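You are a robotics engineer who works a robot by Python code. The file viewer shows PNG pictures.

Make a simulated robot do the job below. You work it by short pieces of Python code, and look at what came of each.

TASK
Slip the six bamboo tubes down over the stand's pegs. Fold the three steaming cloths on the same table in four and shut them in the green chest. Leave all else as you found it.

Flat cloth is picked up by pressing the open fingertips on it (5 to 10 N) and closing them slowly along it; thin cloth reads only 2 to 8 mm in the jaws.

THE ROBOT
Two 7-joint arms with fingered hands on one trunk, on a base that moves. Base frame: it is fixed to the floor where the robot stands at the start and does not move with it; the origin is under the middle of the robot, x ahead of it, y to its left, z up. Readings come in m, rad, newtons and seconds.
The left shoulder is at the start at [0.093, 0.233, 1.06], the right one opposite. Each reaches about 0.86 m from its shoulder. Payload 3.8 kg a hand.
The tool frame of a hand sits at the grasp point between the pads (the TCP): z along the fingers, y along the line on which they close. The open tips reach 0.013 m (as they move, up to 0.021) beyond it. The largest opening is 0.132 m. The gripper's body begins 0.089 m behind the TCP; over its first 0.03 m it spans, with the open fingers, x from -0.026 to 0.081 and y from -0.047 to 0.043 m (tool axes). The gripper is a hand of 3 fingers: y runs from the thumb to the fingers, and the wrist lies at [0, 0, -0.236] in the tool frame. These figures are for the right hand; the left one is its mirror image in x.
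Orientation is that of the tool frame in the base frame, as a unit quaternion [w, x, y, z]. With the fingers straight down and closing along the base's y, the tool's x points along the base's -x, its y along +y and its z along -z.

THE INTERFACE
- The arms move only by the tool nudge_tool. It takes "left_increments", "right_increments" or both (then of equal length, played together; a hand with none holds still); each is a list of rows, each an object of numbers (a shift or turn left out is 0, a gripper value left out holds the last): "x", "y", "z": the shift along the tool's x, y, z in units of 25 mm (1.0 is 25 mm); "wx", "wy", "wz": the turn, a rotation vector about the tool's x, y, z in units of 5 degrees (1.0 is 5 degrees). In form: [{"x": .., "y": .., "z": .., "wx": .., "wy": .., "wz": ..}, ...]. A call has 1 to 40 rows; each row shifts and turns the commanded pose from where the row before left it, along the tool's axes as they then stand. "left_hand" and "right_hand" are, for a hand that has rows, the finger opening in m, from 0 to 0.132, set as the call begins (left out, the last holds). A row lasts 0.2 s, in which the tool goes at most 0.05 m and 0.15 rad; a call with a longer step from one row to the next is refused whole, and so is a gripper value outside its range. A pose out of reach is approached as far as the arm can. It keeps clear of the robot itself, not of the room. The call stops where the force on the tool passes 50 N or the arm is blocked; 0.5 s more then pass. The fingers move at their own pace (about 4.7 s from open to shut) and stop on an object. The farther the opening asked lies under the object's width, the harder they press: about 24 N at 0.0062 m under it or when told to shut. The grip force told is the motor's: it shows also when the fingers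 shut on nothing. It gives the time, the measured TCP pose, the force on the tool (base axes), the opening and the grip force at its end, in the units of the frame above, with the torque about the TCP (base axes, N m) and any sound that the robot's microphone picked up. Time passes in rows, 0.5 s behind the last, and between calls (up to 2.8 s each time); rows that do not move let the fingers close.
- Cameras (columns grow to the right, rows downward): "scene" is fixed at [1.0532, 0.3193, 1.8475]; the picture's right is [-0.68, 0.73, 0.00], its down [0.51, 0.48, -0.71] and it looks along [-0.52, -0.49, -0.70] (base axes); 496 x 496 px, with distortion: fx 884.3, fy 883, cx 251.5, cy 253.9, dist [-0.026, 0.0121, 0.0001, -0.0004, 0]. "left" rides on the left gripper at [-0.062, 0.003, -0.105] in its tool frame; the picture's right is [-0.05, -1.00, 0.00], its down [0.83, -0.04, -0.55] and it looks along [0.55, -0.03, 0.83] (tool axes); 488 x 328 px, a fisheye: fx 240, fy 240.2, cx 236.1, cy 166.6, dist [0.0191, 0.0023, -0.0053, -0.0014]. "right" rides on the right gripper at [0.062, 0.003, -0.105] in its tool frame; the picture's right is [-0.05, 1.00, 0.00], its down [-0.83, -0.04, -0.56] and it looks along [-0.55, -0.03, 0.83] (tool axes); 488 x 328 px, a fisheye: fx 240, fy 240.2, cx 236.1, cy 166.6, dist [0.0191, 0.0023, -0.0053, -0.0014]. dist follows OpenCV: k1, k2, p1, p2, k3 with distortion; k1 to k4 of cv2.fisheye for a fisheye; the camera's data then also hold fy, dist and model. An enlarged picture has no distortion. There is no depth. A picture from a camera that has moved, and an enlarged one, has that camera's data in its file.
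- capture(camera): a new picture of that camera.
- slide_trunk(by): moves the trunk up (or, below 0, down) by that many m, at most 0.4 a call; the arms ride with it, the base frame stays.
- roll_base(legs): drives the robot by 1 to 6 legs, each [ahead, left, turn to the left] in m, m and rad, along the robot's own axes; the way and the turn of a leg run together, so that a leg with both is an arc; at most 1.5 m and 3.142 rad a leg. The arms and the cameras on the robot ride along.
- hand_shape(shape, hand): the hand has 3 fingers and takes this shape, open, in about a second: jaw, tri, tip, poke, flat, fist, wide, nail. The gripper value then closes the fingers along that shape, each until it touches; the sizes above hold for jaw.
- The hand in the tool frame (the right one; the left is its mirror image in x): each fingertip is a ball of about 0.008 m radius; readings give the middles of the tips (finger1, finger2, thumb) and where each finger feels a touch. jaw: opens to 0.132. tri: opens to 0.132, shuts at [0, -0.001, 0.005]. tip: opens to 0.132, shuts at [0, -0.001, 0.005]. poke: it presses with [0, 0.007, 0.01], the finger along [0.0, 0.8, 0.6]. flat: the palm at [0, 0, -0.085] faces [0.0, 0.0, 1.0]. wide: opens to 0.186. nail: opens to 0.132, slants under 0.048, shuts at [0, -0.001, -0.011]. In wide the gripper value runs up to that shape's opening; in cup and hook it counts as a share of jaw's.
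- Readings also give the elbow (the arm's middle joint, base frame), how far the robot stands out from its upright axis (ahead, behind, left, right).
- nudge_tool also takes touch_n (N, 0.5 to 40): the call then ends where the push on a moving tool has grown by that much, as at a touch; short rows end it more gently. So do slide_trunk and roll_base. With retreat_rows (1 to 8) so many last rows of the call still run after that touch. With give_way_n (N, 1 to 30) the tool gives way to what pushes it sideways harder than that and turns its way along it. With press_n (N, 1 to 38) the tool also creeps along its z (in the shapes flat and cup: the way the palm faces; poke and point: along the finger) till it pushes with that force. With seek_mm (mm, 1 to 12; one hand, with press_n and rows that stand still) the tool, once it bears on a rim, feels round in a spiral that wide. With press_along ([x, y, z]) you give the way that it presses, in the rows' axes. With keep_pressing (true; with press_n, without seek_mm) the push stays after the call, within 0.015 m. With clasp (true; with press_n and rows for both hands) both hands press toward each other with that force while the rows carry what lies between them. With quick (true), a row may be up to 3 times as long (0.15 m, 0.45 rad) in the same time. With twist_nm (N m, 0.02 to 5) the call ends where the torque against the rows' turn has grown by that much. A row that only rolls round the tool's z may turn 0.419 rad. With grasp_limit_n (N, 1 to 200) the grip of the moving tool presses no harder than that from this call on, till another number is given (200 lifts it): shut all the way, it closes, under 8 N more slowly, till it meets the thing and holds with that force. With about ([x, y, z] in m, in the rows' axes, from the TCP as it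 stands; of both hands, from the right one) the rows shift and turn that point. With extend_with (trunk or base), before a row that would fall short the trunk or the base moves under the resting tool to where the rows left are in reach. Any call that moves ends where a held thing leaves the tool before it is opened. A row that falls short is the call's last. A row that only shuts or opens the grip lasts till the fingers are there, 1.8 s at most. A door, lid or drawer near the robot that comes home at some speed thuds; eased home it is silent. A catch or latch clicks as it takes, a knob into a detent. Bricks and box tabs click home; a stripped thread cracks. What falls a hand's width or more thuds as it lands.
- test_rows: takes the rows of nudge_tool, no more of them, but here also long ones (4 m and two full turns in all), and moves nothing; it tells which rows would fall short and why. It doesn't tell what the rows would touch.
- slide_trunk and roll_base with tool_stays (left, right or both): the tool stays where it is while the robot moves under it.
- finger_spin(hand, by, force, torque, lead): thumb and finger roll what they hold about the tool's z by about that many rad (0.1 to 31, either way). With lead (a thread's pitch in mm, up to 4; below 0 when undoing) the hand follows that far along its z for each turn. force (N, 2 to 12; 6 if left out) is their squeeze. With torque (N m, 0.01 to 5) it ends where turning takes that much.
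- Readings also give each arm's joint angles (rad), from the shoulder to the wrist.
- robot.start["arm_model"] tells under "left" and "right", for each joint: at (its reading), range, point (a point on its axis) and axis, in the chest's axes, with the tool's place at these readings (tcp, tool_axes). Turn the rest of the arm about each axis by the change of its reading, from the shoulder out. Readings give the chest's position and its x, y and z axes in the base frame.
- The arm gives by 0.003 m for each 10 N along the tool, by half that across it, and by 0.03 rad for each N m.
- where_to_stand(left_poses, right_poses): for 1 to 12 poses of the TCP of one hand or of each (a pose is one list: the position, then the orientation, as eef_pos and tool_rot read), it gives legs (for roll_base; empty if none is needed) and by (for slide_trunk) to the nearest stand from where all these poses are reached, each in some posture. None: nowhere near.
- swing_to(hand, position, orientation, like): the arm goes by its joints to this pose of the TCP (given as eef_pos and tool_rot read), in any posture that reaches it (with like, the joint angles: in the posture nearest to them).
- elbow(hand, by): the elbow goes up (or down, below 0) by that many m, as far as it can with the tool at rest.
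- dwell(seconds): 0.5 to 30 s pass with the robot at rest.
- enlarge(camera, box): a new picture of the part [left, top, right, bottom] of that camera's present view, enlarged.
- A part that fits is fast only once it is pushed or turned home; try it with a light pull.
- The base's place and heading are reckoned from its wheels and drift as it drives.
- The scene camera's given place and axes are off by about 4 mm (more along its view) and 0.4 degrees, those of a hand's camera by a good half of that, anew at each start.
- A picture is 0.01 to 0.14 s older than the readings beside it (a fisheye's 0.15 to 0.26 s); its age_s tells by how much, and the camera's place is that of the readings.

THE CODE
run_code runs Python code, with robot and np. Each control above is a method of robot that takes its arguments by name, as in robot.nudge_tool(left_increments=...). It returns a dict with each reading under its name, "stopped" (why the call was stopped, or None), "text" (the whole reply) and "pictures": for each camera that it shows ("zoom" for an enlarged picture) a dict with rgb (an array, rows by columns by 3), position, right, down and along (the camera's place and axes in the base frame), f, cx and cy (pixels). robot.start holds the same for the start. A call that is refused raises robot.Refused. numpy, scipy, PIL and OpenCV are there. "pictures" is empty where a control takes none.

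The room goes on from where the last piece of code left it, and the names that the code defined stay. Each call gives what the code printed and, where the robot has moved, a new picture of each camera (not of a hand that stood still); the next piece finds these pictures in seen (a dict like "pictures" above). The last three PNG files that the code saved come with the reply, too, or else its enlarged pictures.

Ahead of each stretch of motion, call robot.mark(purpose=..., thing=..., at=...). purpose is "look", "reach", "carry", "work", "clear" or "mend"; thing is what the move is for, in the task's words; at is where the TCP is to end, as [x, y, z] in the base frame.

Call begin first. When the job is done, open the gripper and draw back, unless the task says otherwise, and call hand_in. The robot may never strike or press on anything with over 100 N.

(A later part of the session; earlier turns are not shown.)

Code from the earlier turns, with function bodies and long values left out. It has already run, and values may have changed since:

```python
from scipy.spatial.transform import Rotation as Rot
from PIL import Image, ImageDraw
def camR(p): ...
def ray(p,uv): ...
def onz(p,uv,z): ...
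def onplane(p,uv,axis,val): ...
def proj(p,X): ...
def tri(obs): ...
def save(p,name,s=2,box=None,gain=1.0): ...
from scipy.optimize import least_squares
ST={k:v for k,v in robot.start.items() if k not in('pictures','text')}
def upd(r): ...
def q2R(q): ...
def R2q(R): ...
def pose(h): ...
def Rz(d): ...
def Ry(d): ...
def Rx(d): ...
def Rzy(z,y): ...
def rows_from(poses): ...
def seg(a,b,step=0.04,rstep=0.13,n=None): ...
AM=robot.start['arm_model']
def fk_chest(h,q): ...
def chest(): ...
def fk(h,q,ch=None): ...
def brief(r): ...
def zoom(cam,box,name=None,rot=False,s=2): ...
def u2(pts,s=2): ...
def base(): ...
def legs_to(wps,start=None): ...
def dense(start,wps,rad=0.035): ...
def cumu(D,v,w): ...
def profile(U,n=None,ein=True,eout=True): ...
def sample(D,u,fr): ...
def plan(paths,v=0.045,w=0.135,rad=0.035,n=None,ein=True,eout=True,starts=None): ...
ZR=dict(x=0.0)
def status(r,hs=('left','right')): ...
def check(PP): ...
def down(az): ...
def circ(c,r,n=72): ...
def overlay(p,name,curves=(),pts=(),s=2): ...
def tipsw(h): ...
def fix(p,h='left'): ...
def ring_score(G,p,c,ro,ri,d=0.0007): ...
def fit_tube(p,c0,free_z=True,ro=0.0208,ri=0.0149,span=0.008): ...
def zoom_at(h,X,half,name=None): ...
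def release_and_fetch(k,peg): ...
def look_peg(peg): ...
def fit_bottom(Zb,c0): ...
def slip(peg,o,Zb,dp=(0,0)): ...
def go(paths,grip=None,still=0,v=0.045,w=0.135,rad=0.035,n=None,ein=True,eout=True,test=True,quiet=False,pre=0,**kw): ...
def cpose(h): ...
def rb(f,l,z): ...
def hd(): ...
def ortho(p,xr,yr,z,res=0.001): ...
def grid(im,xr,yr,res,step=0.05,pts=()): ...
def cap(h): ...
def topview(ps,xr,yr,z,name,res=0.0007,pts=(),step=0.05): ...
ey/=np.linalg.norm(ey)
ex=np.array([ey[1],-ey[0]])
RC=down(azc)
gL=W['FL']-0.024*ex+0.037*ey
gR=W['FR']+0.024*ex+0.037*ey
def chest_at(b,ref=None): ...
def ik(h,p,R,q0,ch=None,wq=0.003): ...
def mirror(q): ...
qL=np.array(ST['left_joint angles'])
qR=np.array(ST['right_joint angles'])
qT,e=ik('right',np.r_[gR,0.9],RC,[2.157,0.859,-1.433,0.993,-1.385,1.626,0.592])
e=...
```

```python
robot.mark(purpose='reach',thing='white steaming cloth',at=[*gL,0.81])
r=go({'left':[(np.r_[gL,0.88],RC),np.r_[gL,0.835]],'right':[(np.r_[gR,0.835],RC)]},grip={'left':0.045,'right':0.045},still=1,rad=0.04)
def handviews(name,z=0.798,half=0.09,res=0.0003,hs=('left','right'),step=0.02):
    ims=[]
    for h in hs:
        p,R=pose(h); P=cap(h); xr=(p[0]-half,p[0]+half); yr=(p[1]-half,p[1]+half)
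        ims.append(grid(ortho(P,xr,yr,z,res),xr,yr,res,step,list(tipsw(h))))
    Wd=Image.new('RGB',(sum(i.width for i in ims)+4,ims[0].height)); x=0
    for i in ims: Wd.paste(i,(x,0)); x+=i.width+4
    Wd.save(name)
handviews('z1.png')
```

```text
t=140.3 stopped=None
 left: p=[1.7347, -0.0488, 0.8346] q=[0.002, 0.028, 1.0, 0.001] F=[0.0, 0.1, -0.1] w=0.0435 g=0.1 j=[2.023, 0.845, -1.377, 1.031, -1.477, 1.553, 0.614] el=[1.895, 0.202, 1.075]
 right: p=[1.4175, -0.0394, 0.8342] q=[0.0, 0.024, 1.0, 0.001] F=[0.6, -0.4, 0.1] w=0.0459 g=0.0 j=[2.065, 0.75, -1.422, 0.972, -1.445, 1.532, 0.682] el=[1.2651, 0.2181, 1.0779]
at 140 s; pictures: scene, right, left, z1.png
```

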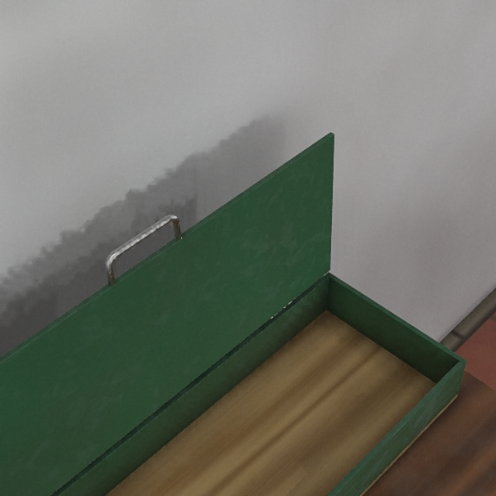

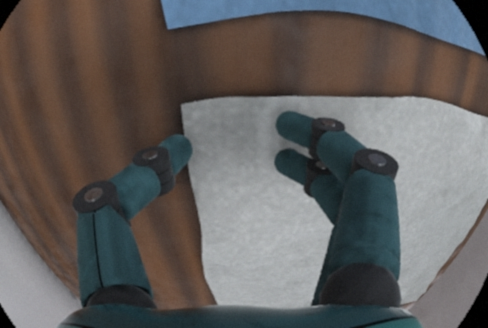

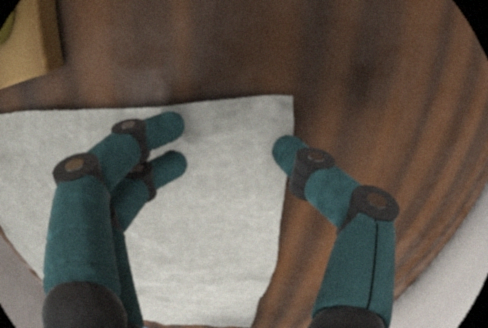

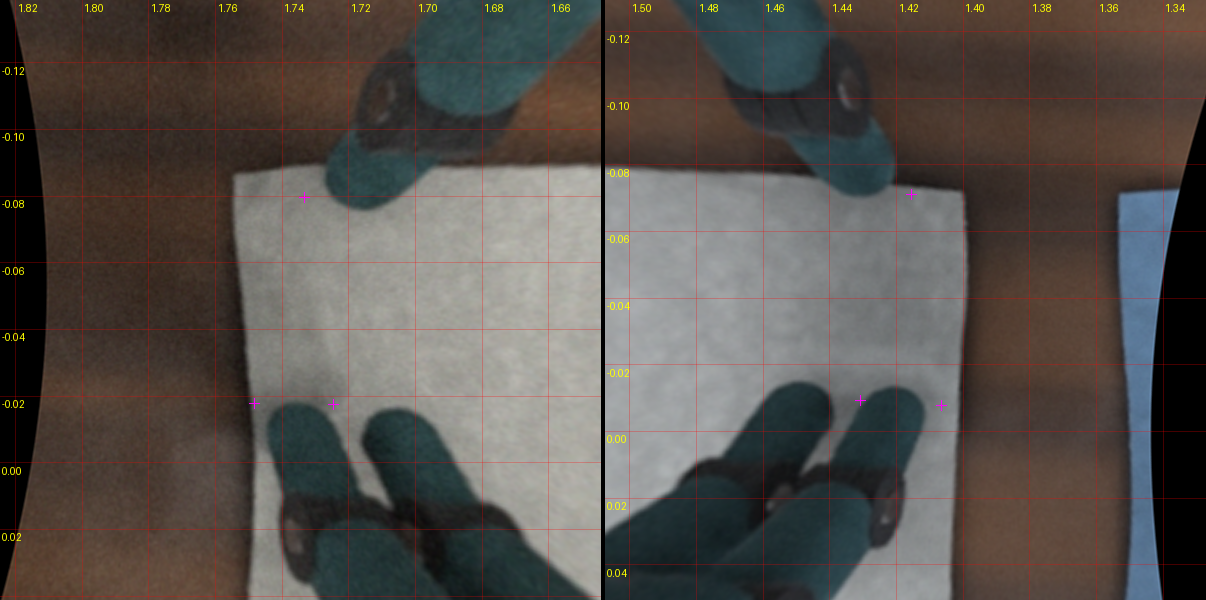

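```python
gL=np.array([1.727,-0.049]); gR=np.array([1.4215,-0.036])
r=go({'left':[(np.r_[gL,0.816],RC)],'right':[(np.r_[gR,0.816],RC)]},v=0.012,ein=False)
r=upd(robot.nudge_tool(left_increments=[ZR]*4,right_increments=[ZR]*4,press_n=7,grasp_limit_n=200)); status(r)
```

```text
t=141.3 stopped=None
 left: p=[1.727, -0.0486, 0.8159] q=[-0.001, 0.023, 1.0, -0.002] F=[0.1, -0.1, 0.1] w=0.0435 g=0.1 j=[2.007, 0.829, -1.414, 1.035, -1.464, 1.497, 0.634] el=[1.892, 0.202, 1.07]
 right: p=[1.4222, -0.0362, 0.8153] q=[0.0, 0.029, 1.0, 0.001] F=[0.6, -0.3, 0.1] w=0.0459 g=0.1 j=[2.047, 0.744, -1.464, 0.991, -1.429, 1.484, 0.709] el=[1.265, 0.2172, 1.074]
t=142.6 stopped=None
 left: p=[1.7264, -0.0483, 0.8134] q=[-0.002, 0.023, 1.0, -0.002] F=[0.5, 0.1, 6.3] w=0.0442 g=0.0 j=[2.002, 0.822, -1.414, 1.028, -1.466, 1.494, 0.63] el=[1.8899, 0.2011, 1.0681]
 right: p=[1.4222, -0.0352, 0.8141] q=[0.002, 0.029, 1.0, 0.002] F=[0.0, -0.2, 8.2] w=0.0459 g=0.0 j=[2.044, 0.74, -1.463, 0.984, -1.428, 1.482, 0.703] el=[1.2662, 0.2171, 1.0721]
  | left_mean force: [0.2, -0.07, 4.49]
  | right_mean force: [0.56, 0.07, 5.11]
at 143 s; pictures: scene, right, left
```

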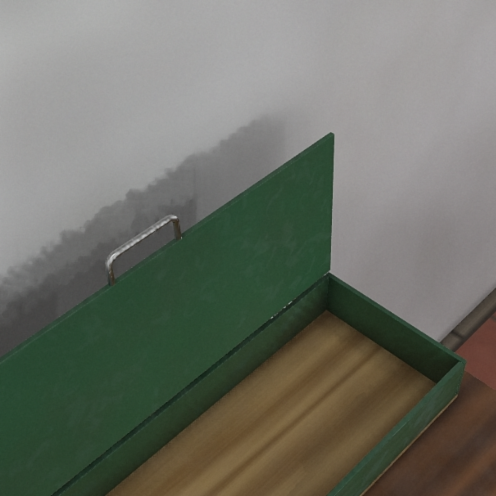

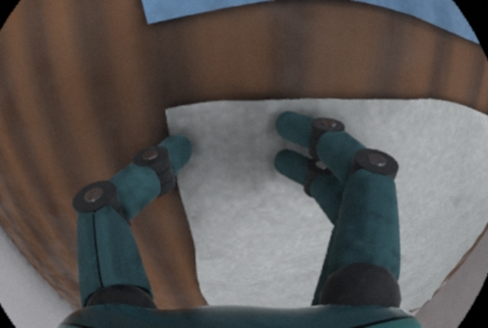

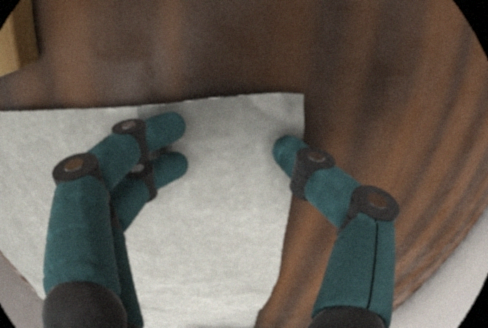

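```python
robot.mark(purpose='work',thing='white steaming cloth',at=[*(gL+0.31*ey),0.82])
r=upd(robot.nudge_tool(left_increments=[ZR]*2,right_increments=[ZR]*2,left_hand=0.0,right_hand=0.0,press_n=7)); status(r)
print(r['left_fingertips'],r['right_fingertips'])
zoom('left',[150,70,330,220],'z1.png');zoom('right',[150,70,330,220],'z2.png')
```

```text
t=146.0 stopped=None
 left: p=[1.7252, -0.0483, 0.8129] q=[-0.003, 0.024, 1.0, -0.004] F=[-1.8, 0.1, 7.5] w=0.0 g=24.4 j=[2.0, 0.826, -1.414, 1.037, -1.47, 1.487, 0.635] el=[1.8911, 0.2009, 1.068]
 right: p=[1.4235, -0.0355, 0.816] q=[0.003, 0.027, 1.0, -0.001] F=[2.9, 1.0, 6.9] w=0.0 g=24.3 j=[2.046, 0.744, -1.463, 0.991, -1.429, 1.48, 0.707] el=[1.2651, 0.2169, 1.0731]
  | left_mean force: [-2.0, 0.46, 6.21]
  | right_mean force: [3.01, 1.11, 6.86]
[[-0.0117, 0.0063, 0.0054], [0.0121, 0.0048, 0.0045], [0.0002, -0.0075, 0.0029]] [[0.0108, 0.0066, 0.0064], [-0.0122, 0.0066, 0.0049], [0.0001, -0.0097, 0.0033]]
at 146 s; pictures: scene, right, left, z1.png, z2.png
```

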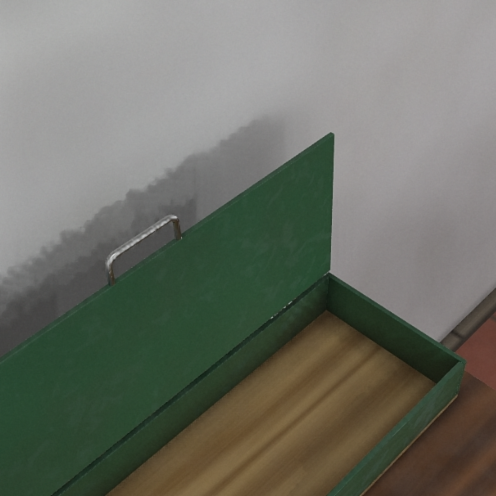

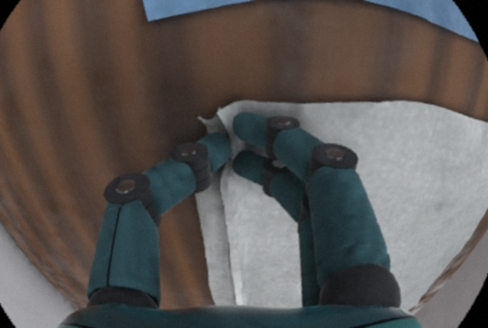

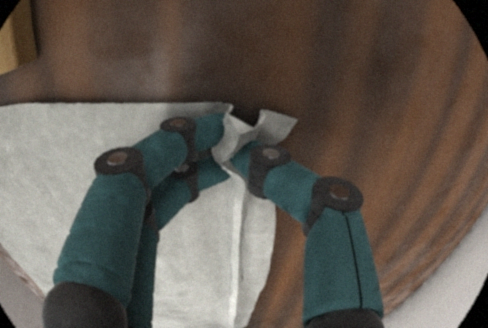

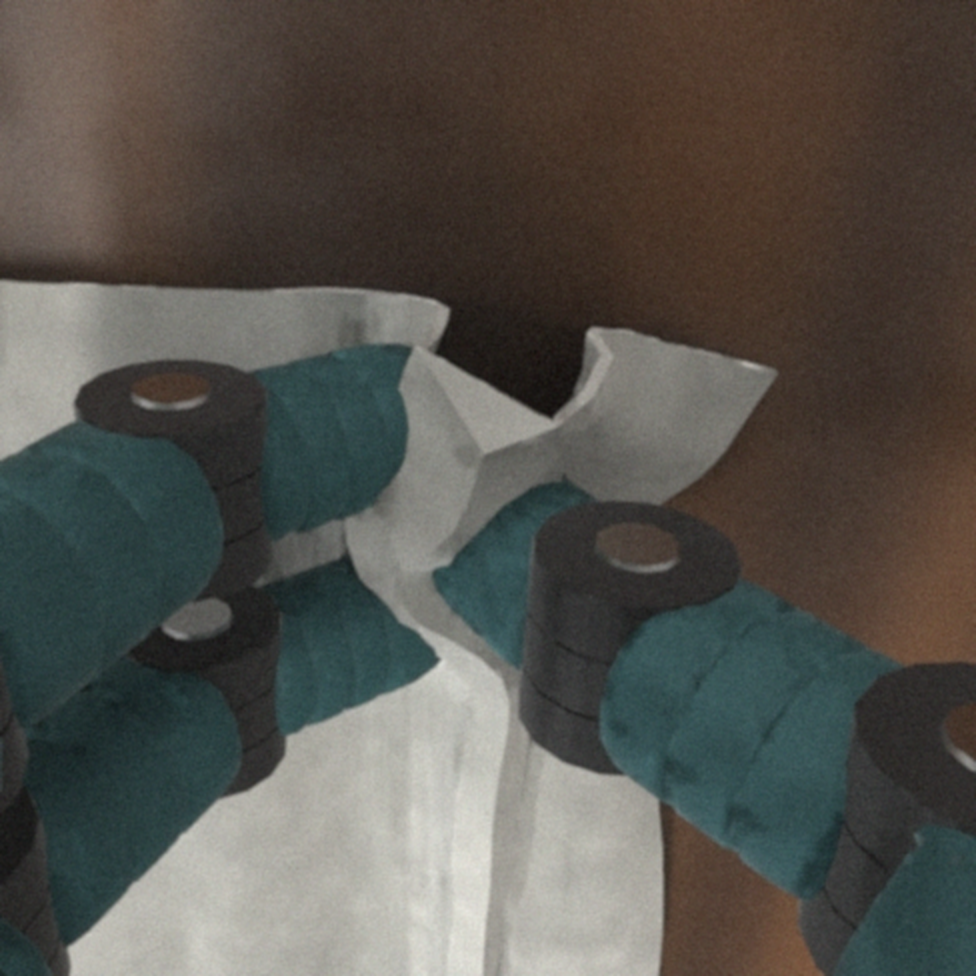

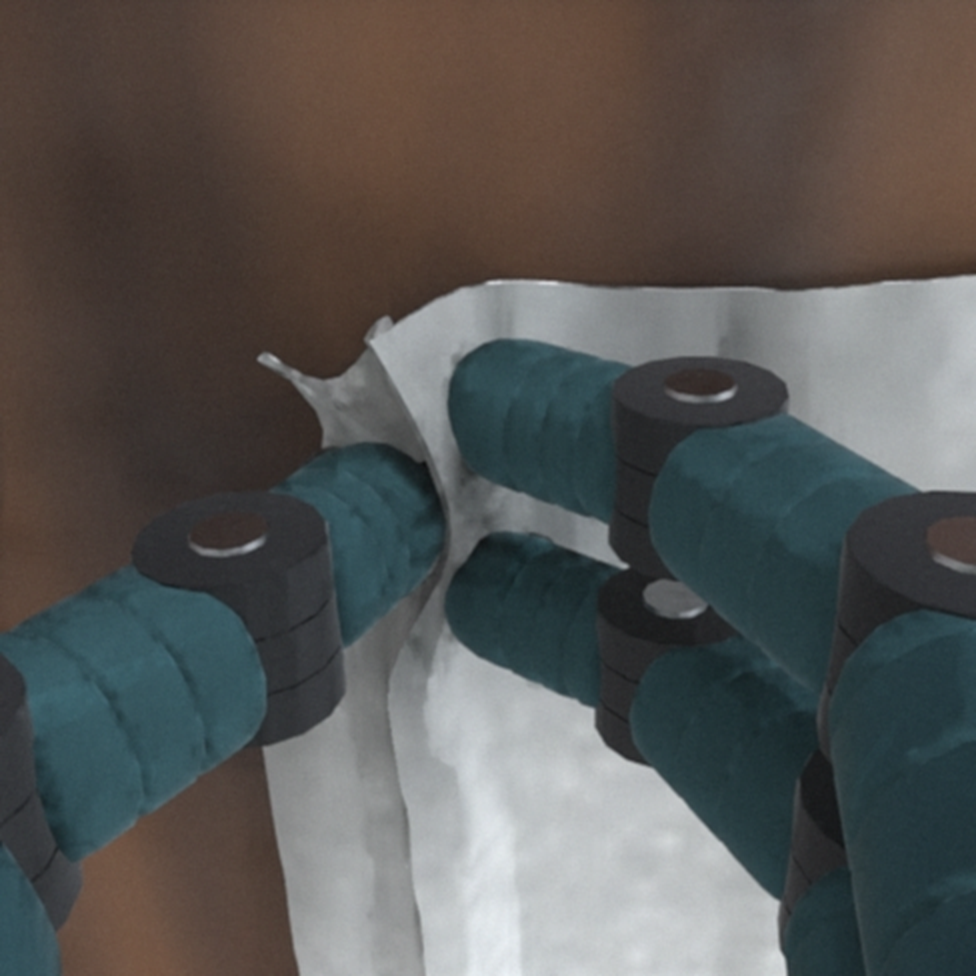

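```python
ex3=np.r_[ex,0]; ey3=np.r_[ey,0]; ez=np.array([0,0,1.])
def arc(p,sg,pts): return [(p+ey3*d+ez*h-sg*ex3*i,RC) for d,h,i in pts]
pts=[(0.012,0.025,0.004),(0.075,0.095,0.004),(0.135,0.115,0.004),(0.20,0.085,0.003),(0.235,0.055,0.003)]
pl,pr=pose('left')[0],pose('right')[0]
r=go({'left':arc(pl,1,pts),'right':arc(pr,-1,pts)},v=0.025,rad=0.03,still=1)
zoom('left',[60,20,420,310],'z1.png');zoom('right',[60,20,420,310],'z2.png')
topview([cap('left'),cap('right')],(1.33,1.85),(-0.16,0.36),0.80,'z3.png')
```

```text
t=149.3 stopped=None
 left: p=[1.7366, 0.1854, 0.8648] q=[0.001, 0.029, 1.0, 0.003] F=[-0.6, 0.0, -0.2] w=0.0 g=24.2 j=[2.049, 1.316, -1.342, 2.176, -1.381, 1.501, 1.299] el=[2.02, 0.2759, 1.1169]
 right: p=[1.4383, 0.1982, 0.8662] q=[-0.004, 0.028, 1.0, 0.0] F=[1.3, -0.6, -0.1] w=0.0 g=24.3 j=[2.138, 1.169, -1.407, 2.142, -1.374, 1.477, 1.452] el=[1.1531, 0.2781, 1.1269]
at 149 s; pictures: scene, right, left, z1.png, z2.png, z3.png
```

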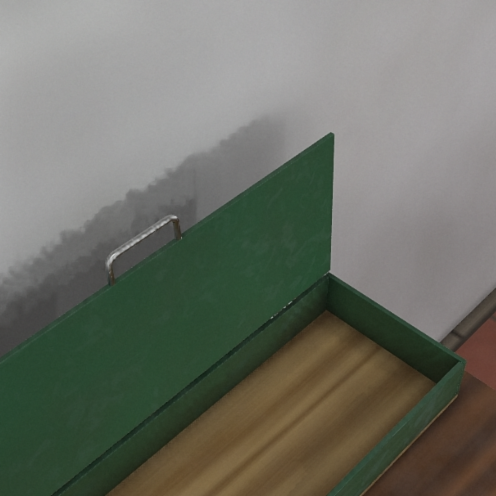

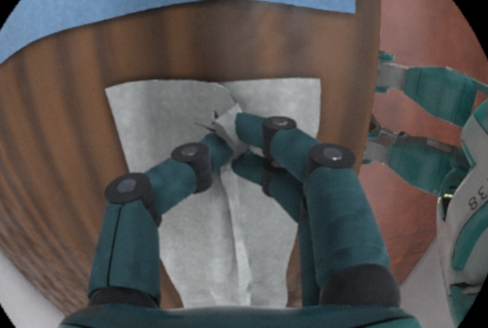

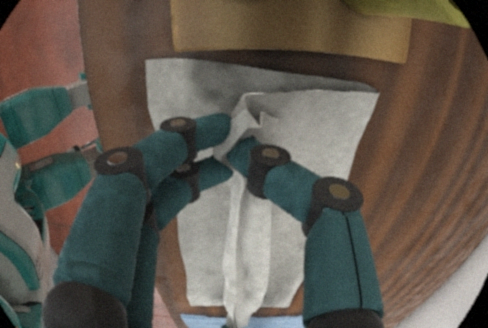

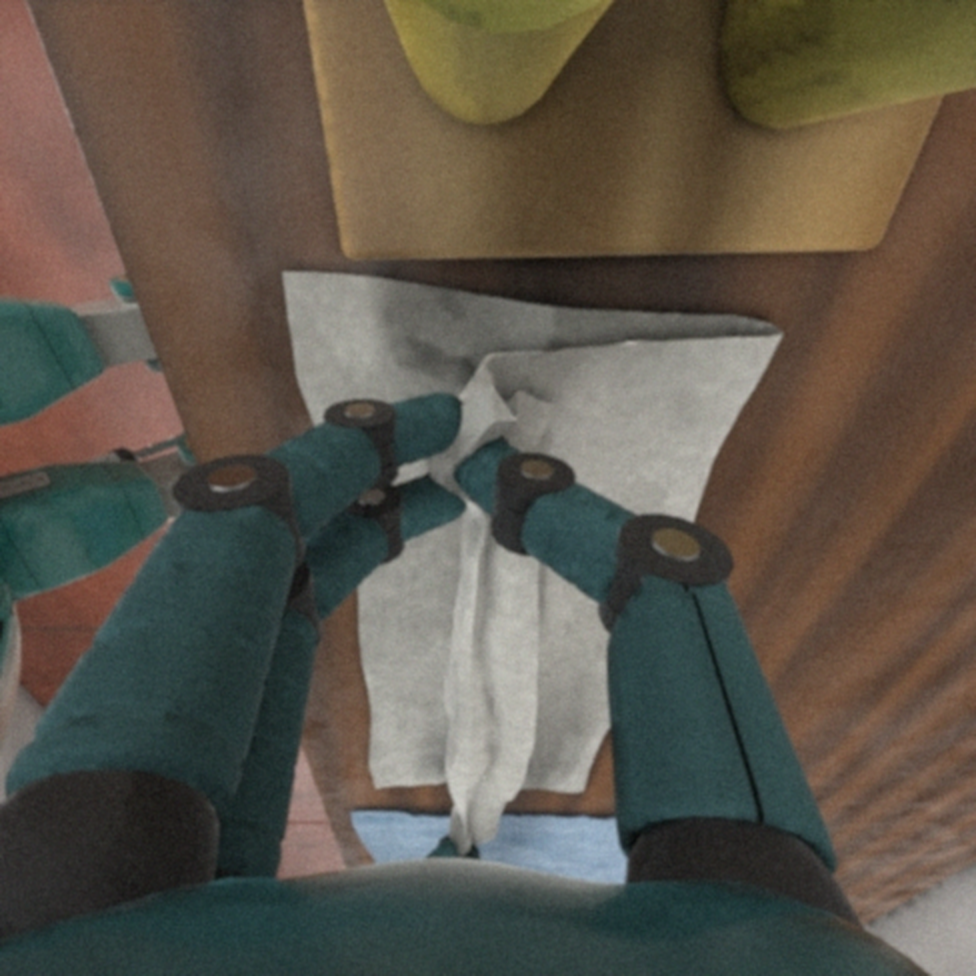

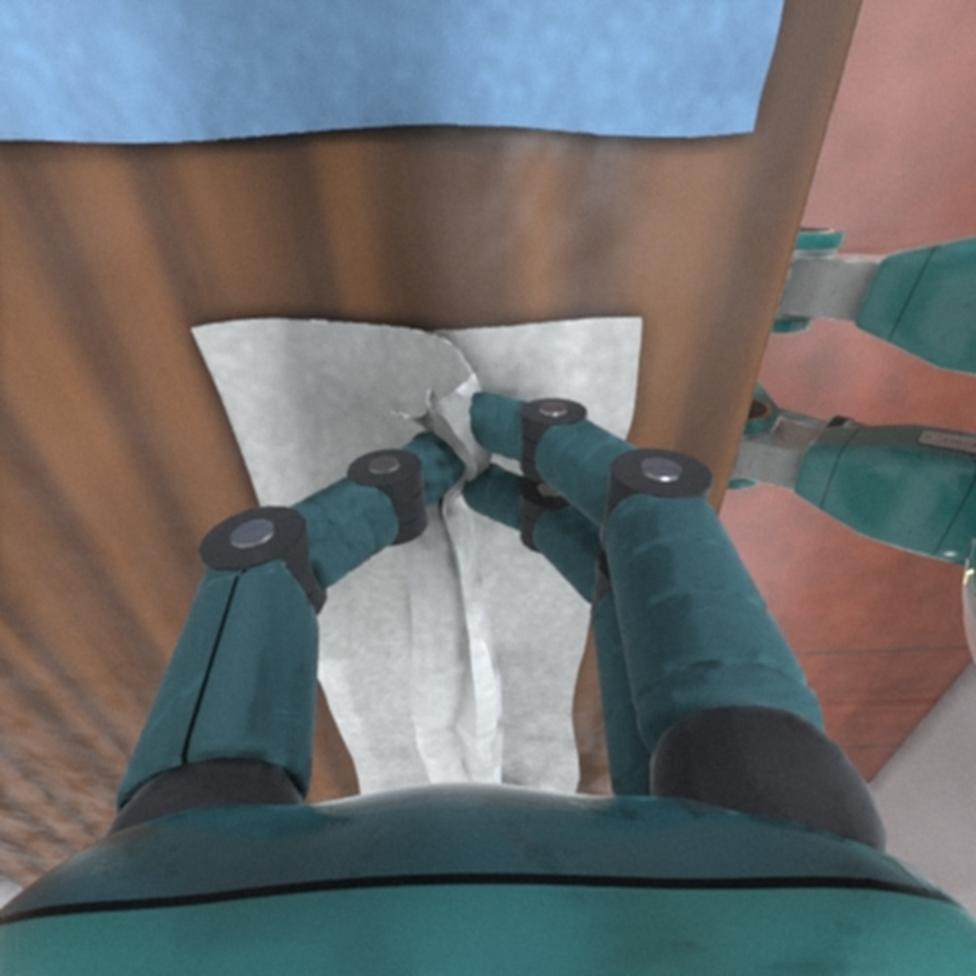

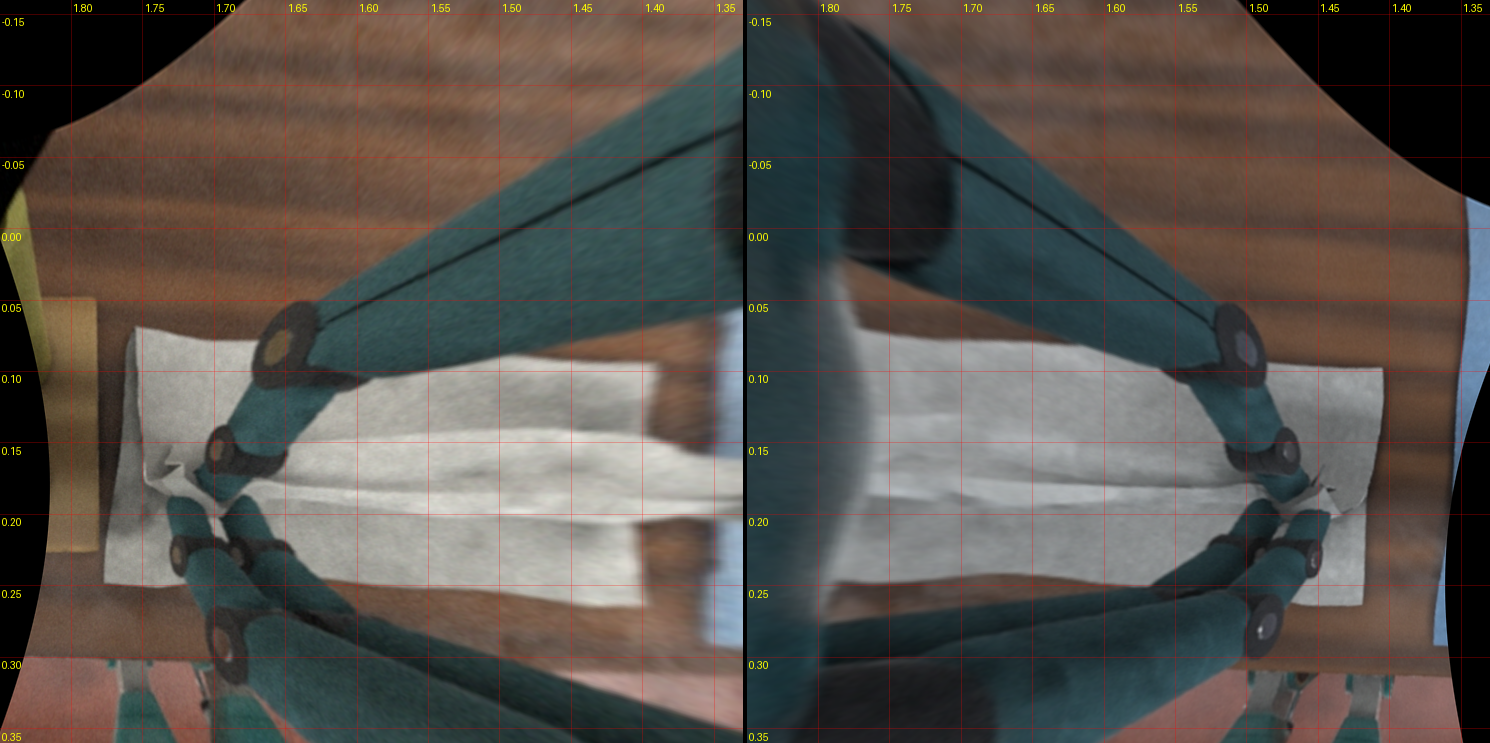

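```python
robot.mark(purpose='mend',thing='white steaming cloth',at=[1.726,-0.055,0.82])
def arc2(g,sg,pts): return [(np.r_[g,0.815]+ey3*d+ez*h-sg*ex3*i,RC) for d,h,i in pts]
pts=[(0.15,0.11,0.004),(0.07,0.09,0.004),(0.01,0.02,0.003),(-0.006,0.004,0.002)]
r=go({'left':arc2(gL,1,pts),'right':arc2(gR,-1,pts)},v=0.03,rad=0.03)
pl,pr=pose('left')[0],pose('right')[0]
r=go({'left':[(pl-0.012*ey3,RC)],'right':[(pr-0.012*ey3,RC)]},grip={'left':0.045,'right':0.045},n=4,ein=False,eout=False,quiet=True)
mL=np.array([1.738,0.066]); mR=np.array([1.428,0.082])
robot.mark(purpose='reach',thing='white steaming cloth',at=[*mL,0.814])
pl,pr=pose('left')[0],pose('right')[0]
r=go({'left':[(pl+[0,0,0.05],RC),np.r_[mL,0.865],np.r_[mL,0.845]],'right':[(pr+[0,0,0.05],RC),np.r_[mR,0.865],np.r_[mR,0.845]]},v=0.035,still=1,rad=0.02)
topview([cap('left'),cap('right')],(1.33,1.85),(-0.16,0.36),0.80,'z3.png',pts=list(tipsw('left'))+list(tipsw('right')))
```

```text
t=152.1 stopped=None
 left: p=[1.724, -0.0547, 0.818] q=[-0.001, 0.026, 1.0, -0.001] F=[-3.4, 0.5, -0.2] w=0.0 g=23.9 j=[2.012, 0.801, -1.398, 0.983, -1.475, 1.515, 0.606] el=[1.8831, 0.199, 1.0671]
 right: p=[1.4238, -0.0416, 0.8186] q=[0.002, 0.027, 1.0, -0.001] F=[4.1, -0.2, 1.2] w=0.0 g=24.0 j=[2.056, 0.724, -1.459, 0.949, -1.428, 1.492, 0.684] el=[1.2721, 0.216, 1.0731]
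t=155.5 stopped=None
 left: p=[1.7378, 0.0658, 0.8452] q=[0.0, 0.025, 1.0, -0.002] F=[0.0, 0.2, -0.2] w=0.0456 g=0.0 j=[2.021, 1.143, -1.391, 1.702, -1.438, 1.497, 0.991] el=[1.9799, 0.2419, 1.098]
 right: p=[1.4274, 0.0823, 0.8447] q=[0.0, 0.029, 1.0, -0.002] F=[0.5, -0.3, 0.2] w=0.0451 g=0.0 j=[2.079, 1.04, -1.44, 1.686, -1.422, 1.477, 1.117] el=[1.183, 0.2539, 1.104]
at 156 s; pictures: scene, right, left, z3.png
```

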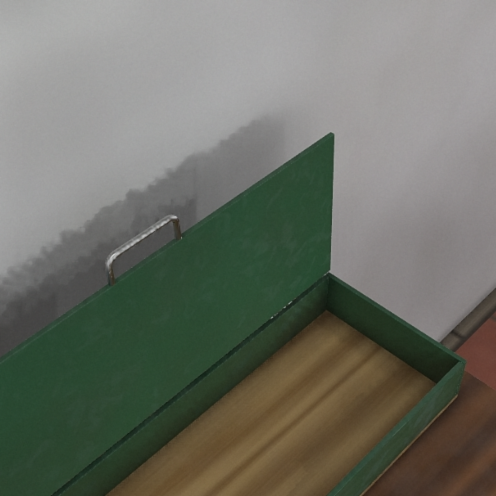

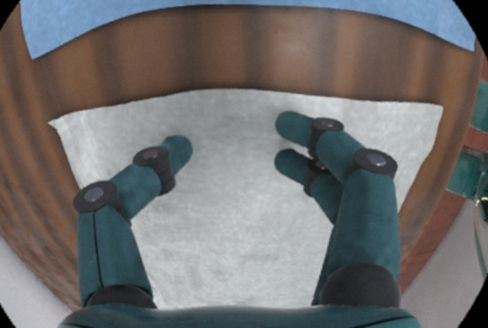

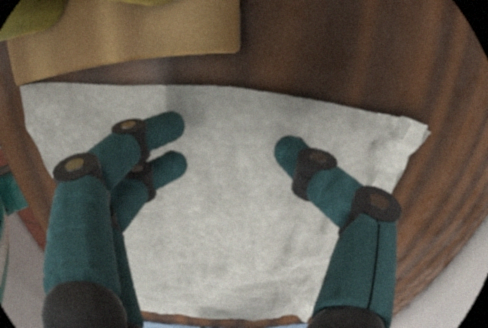

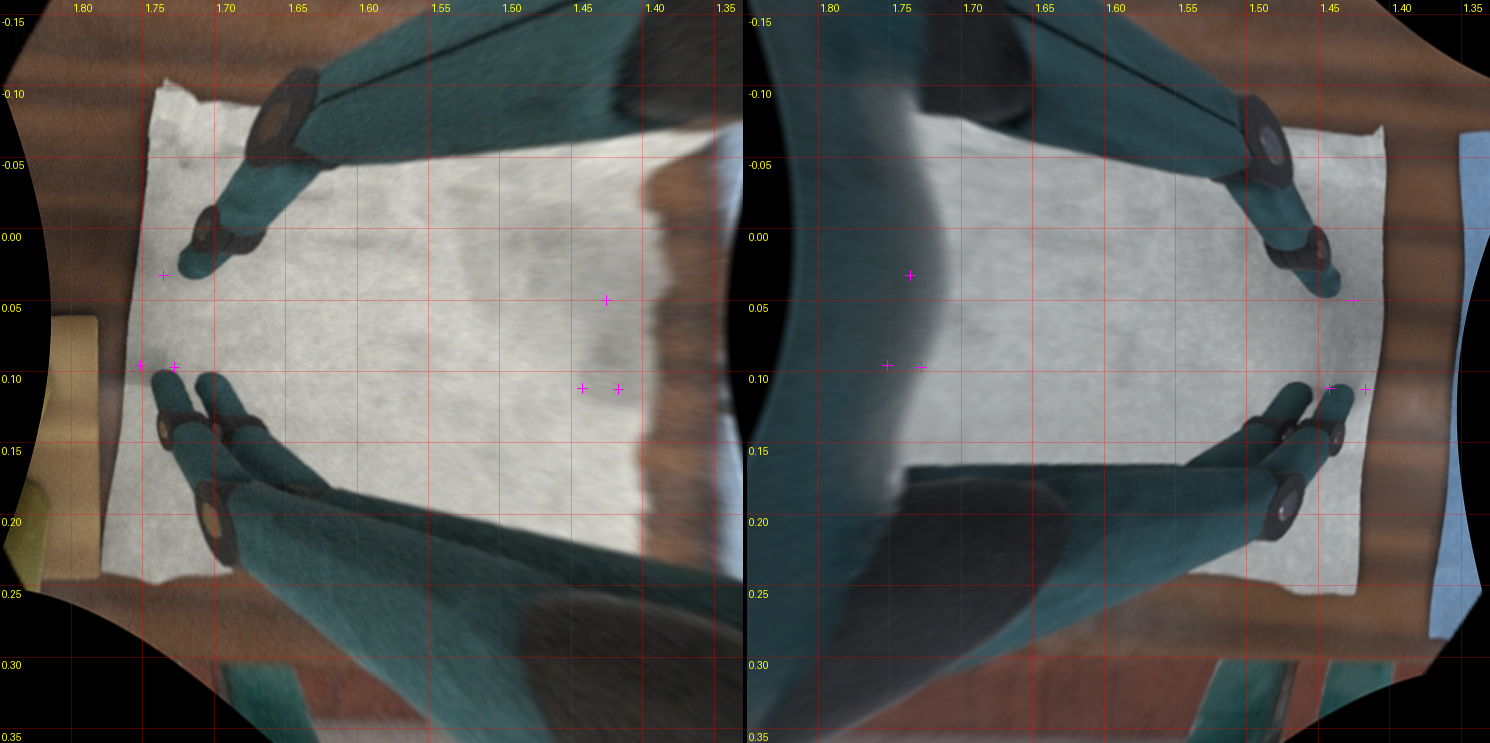

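```python
def pinch(T_,z=0.8155,f=7):
    go({h:[(np.r_[g,z],R)] for h,(g,R) in T_.items()},v=0.015,ein=False,quiet=True)
    r=upd(robot.nudge_tool(**{h+'_increments':[ZR]*2 for h in T_},press_n=f))
    print('pressed',[(r[h+'_eef_pos'],r[h+'_contact_force']) for h in T_])
    r=upd(robot.nudge_tool(**{h+'_increments':[ZR]*1 for h in T_},**{h+'_hand':0.0 for h in T_},press_n=f)); status(r,list(T_))
    return r
mL=np.array([1.736,0.0605]); mR=np.array([1.428,0.0765])
r=pinch({'left':(mL,RC),'right':(mR,RC)})
zoom('left',[150,70,330,220],'z1.png');zoom('right',[150,70,330,220],'z2.png')
```

```text
pressed [([1.7362, 0.0609, 0.8133], [0.2, 1.1, 6.6]), ([1.4283, 0.0766, 0.816], [1.0, 0.1, 6.7])]
t=160.4 stopped=None
 left: p=[1.7357, 0.0607, 0.8132] q=[-0.003, 0.03, 1.0, -0.001] F=[0.7, 0.5, 6.8] w=0.0008 g=24.1 j=[1.967, 1.112, -1.405, 1.67, -1.48, 1.449, 0.97] el=[1.9751, 0.2369, 1.082]
 right: p=[1.4294, 0.0769, 0.8168] q=[0.002, 0.024, 1.0, -0.003] F=[1.2, 1.1, 7.4] w=0.0025 g=23.9 j=[2.032, 1.012, -1.452, 1.66, -1.463, 1.433, 1.1] el=[1.187, 0.249, 1.0891]
at 160 s; pictures: scene, right, left, z1.png, z2.png
```

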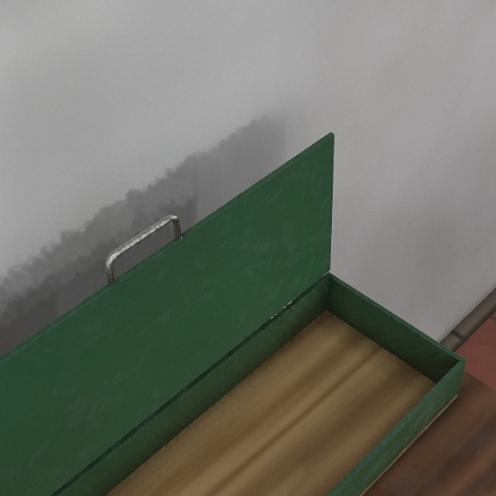

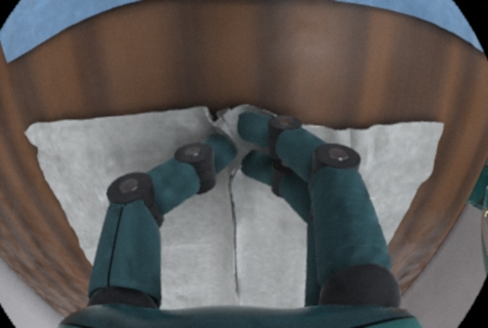

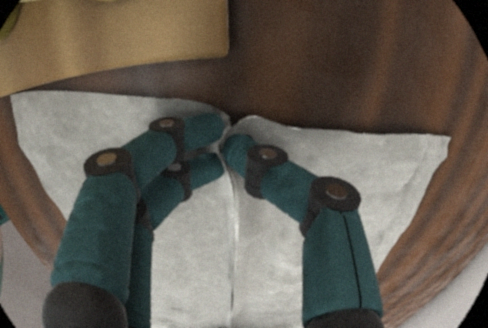

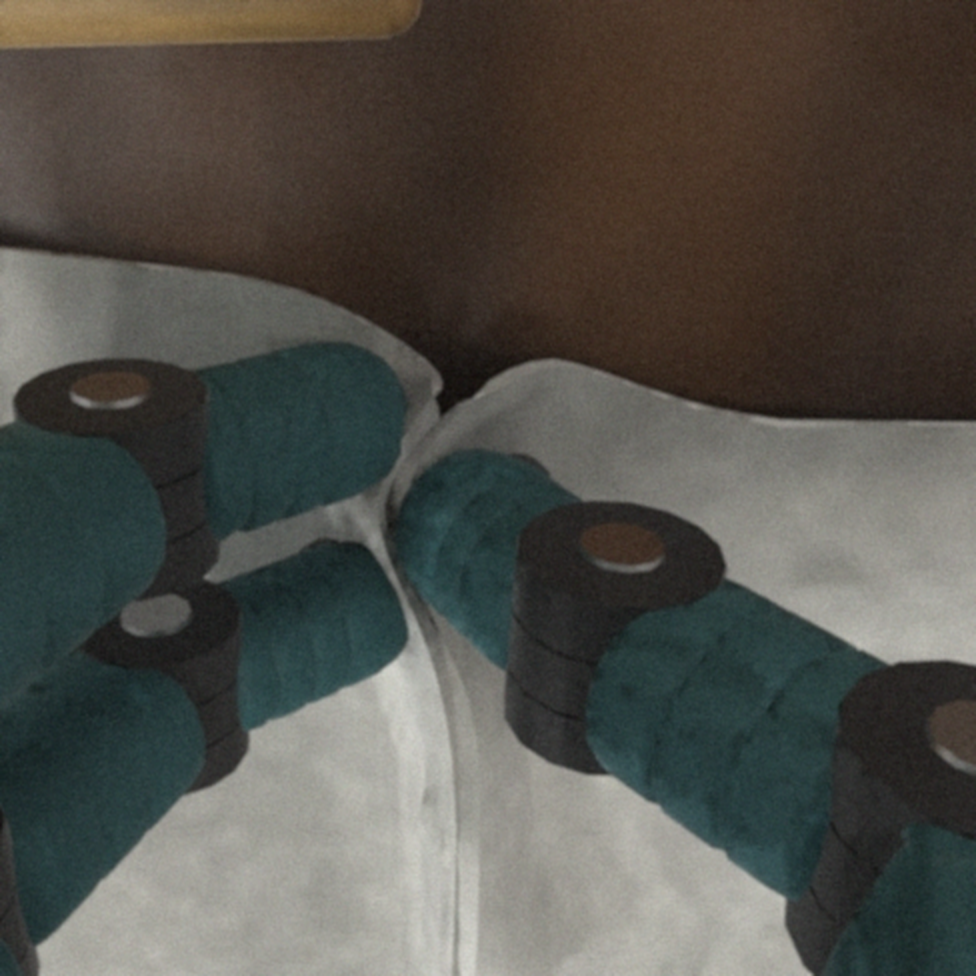

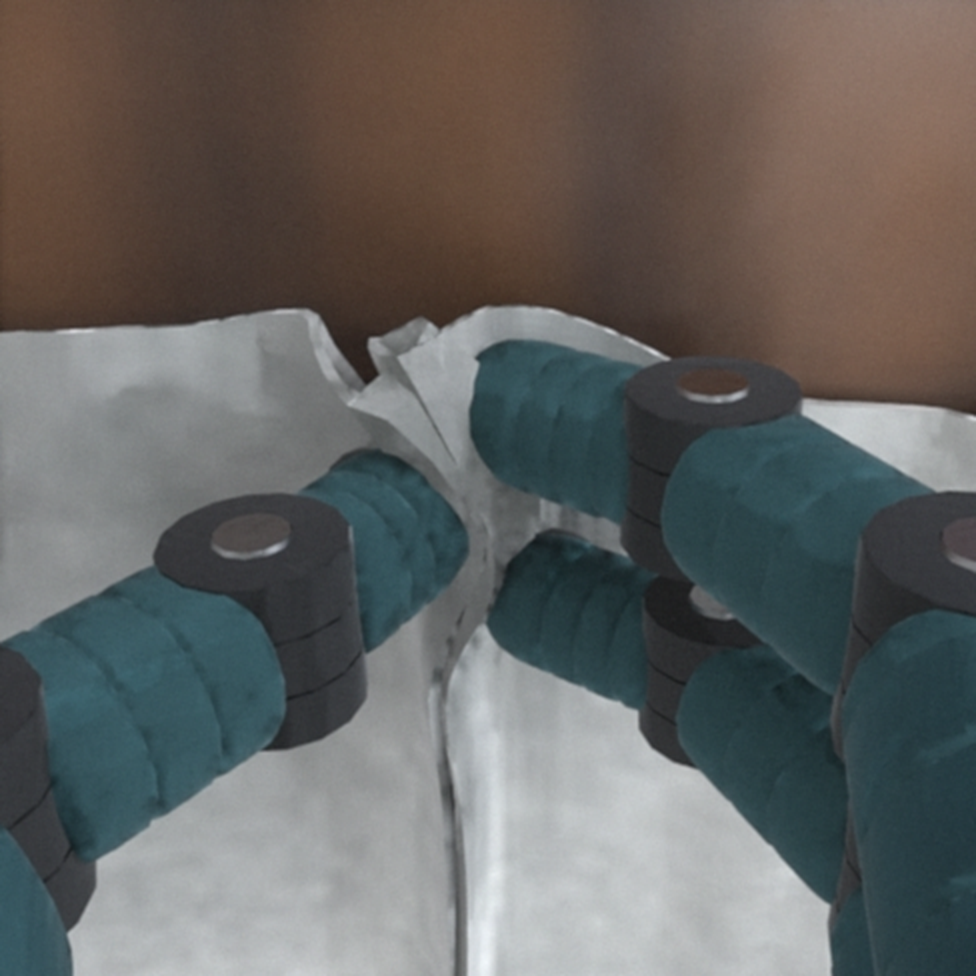

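```python
robot.mark(purpose='work',thing='white steaming cloth',at=[1.74,0.08,0.824])
pl,pr=pose('left')[0],pose('right')[0]
def arc3(p,sg,pts,R=RC): return [(p+ey3*d+ez*h-sg*ex3*i,R) for d,h,i in pts]
pts=[(0.005,0.04,0.002),(0.13,0.17,0.002),(0.215,0.185,0.002)]
r=go({'left':arc3(pl,1,pts),'right':arc3(pr,-1,pts)},v=0.03,rad=0.04,still=2)
zoom('left',[130,20,350,300],'z1.png');zoom('right',[130,20,350,300],'z2.png')
```

```text
t=163.5 stopped=None
 left: p=[1.7448, 0.274, 0.9953] q=[0.001, 0.026, 1.0, 0.003] F=[0.1, 0.2, -0.1] w=0.0006 g=23.7 j=[2.325, 1.438, -1.143, 2.316, -0.969, 1.7, 1.454] el=[2.0352, 0.3159, 1.178]
 right: p=[1.4416, 0.289, 0.9992] q=[-0.001, 0.026, 1.0, 0.003] F=[0.7, -0.5, 0.0] w=0.0021 g=23.8 j=[2.416, 1.258, -1.206, 2.271, -0.965, 1.644, 1.618] el=[1.146, 0.3139, 1.1969]
  | left_mean force: [0.01, 0.32, -0.24]
  | right_mean force: [0.55, -0.19, 0.02]
at 165 s; pictures: scene, right, left, z1.png, z2.png
```

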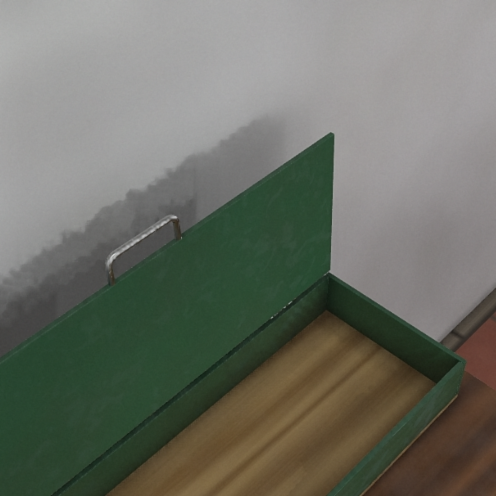

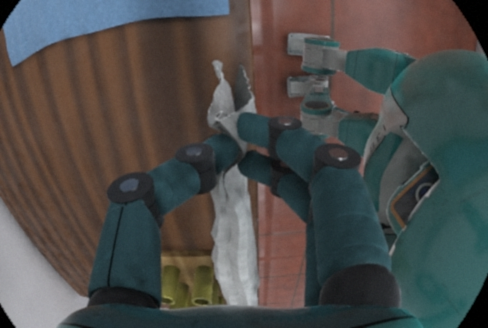

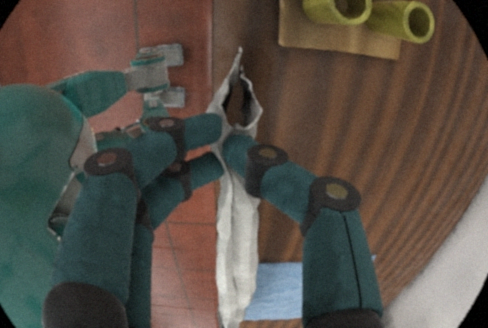

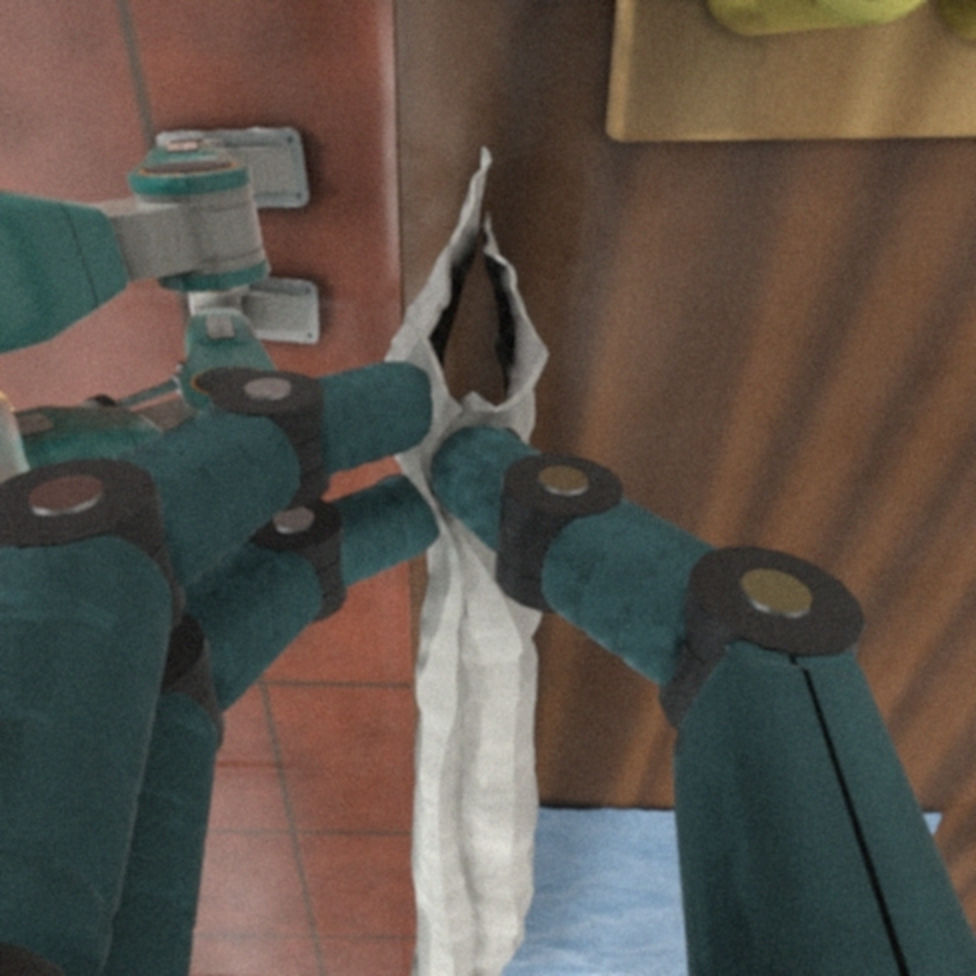

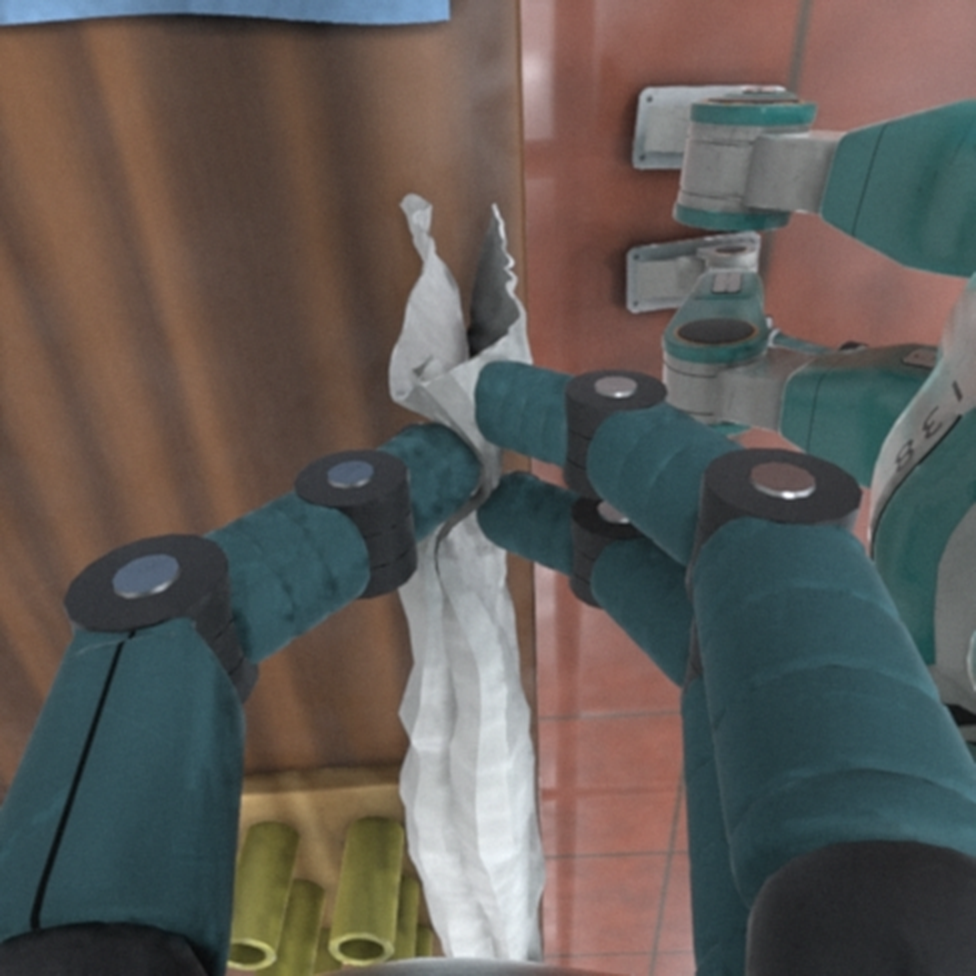

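```python
def tilt(R,axis,deg): return Rot.from_rotvec(np.array(axis,float)/np.linalg.norm(axis)*np.radians(deg)).as_matrix()@R
pl,pr=pose('left')[0],pose('right')[0]
RT=tilt(RC,ex3,20)
def lay(p,dx=0): 
    b=np.r_[p[:2],0]+dx*ex3
    return [(b-0.03*ey3+0.975*ez,RC),(b-0.165*ey3+0.845*ez,tilt(RC,ex3,16)),(b-0.20*ey3+0.825*ez,RT)]
r=go({'left':lay(pl,-0.002),'right':lay(pr,-0.002)},v=0.022,rad=0.03)
robot.mark(purpose='clear',thing='white steaming cloth',at=[1.72,0.03,0.93])
pl,pr=pose('left')[0],pose('right')[0]
r=go({'left':[(pl-0.018*ey3+0.002*ez,RT)],'right':[(pr-0.018*ey3+0.002*ez,RT)]},grip={'left':0.045,'right':0.045},n=4,ein=False,eout=False,quiet=True)
pl,pr=pose('left')[0],pose('right')[0]
r=go({'left':[(pl-0.02*ey3+0.025*ez,RT),(pl+0.02*ey3+0.12*ez,RC)],'right':[(pr-0.02*ey3+0.025*ez,RT),(pr+0.02*ey3+0.12*ez,RC)]},v=0.035,rad=0.02,still=1)
topview([cap('left'),cap('right')],(1.33,1.85),(-0.06,0.36),0.802,'z3.png')
```

```text
t=168.0 stopped=None
 left: p=[1.7324, 0.0741, 0.8244] q=[0.004, 0.027, 0.985, 0.172] F=[-0.1, 0.2, -0.6] w=0.0004 g=24.3 j=[1.977, 0.949, -1.398, 1.321, -1.236, 1.726, 0.798] el=[1.9302, 0.214, 1.07]
 right: p=[1.4287, 0.0899, 0.8247] q=[0.005, 0.026, 0.984, 0.174] F=[0.8, -0.2, 0.5] w=0.0019 g=24.6 j=[2.009, 0.873, -1.419, 1.304, -1.203, 1.696, 0.892] el=[1.224, 0.2301, 1.072]
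t=171.0 stopped=None
 left: p=[1.7322, 0.0765, 0.9472] q=[-0.001, 0.027, 1.0, -0.001] F=[-0.1, 0.2, -0.3] w=0.0457 g=0.0 j=[2.155, 1.154, -1.295, 1.663, -1.321, 1.688, 0.997] el=[1.9741, 0.248, 1.1408]
 right: p=[1.4291, 0.0922, 0.947] q=[-0.002, 0.028, 1.0, 0.0] F=[0.6, -0.2, 0.4] w=0.0457 g=0.0 j=[2.22, 1.061, -1.358, 1.648, -1.293, 1.656, 1.11] el=[1.187, 0.2631, 1.151]
at 171 s; pictures: scene, right, left, z3.png
```

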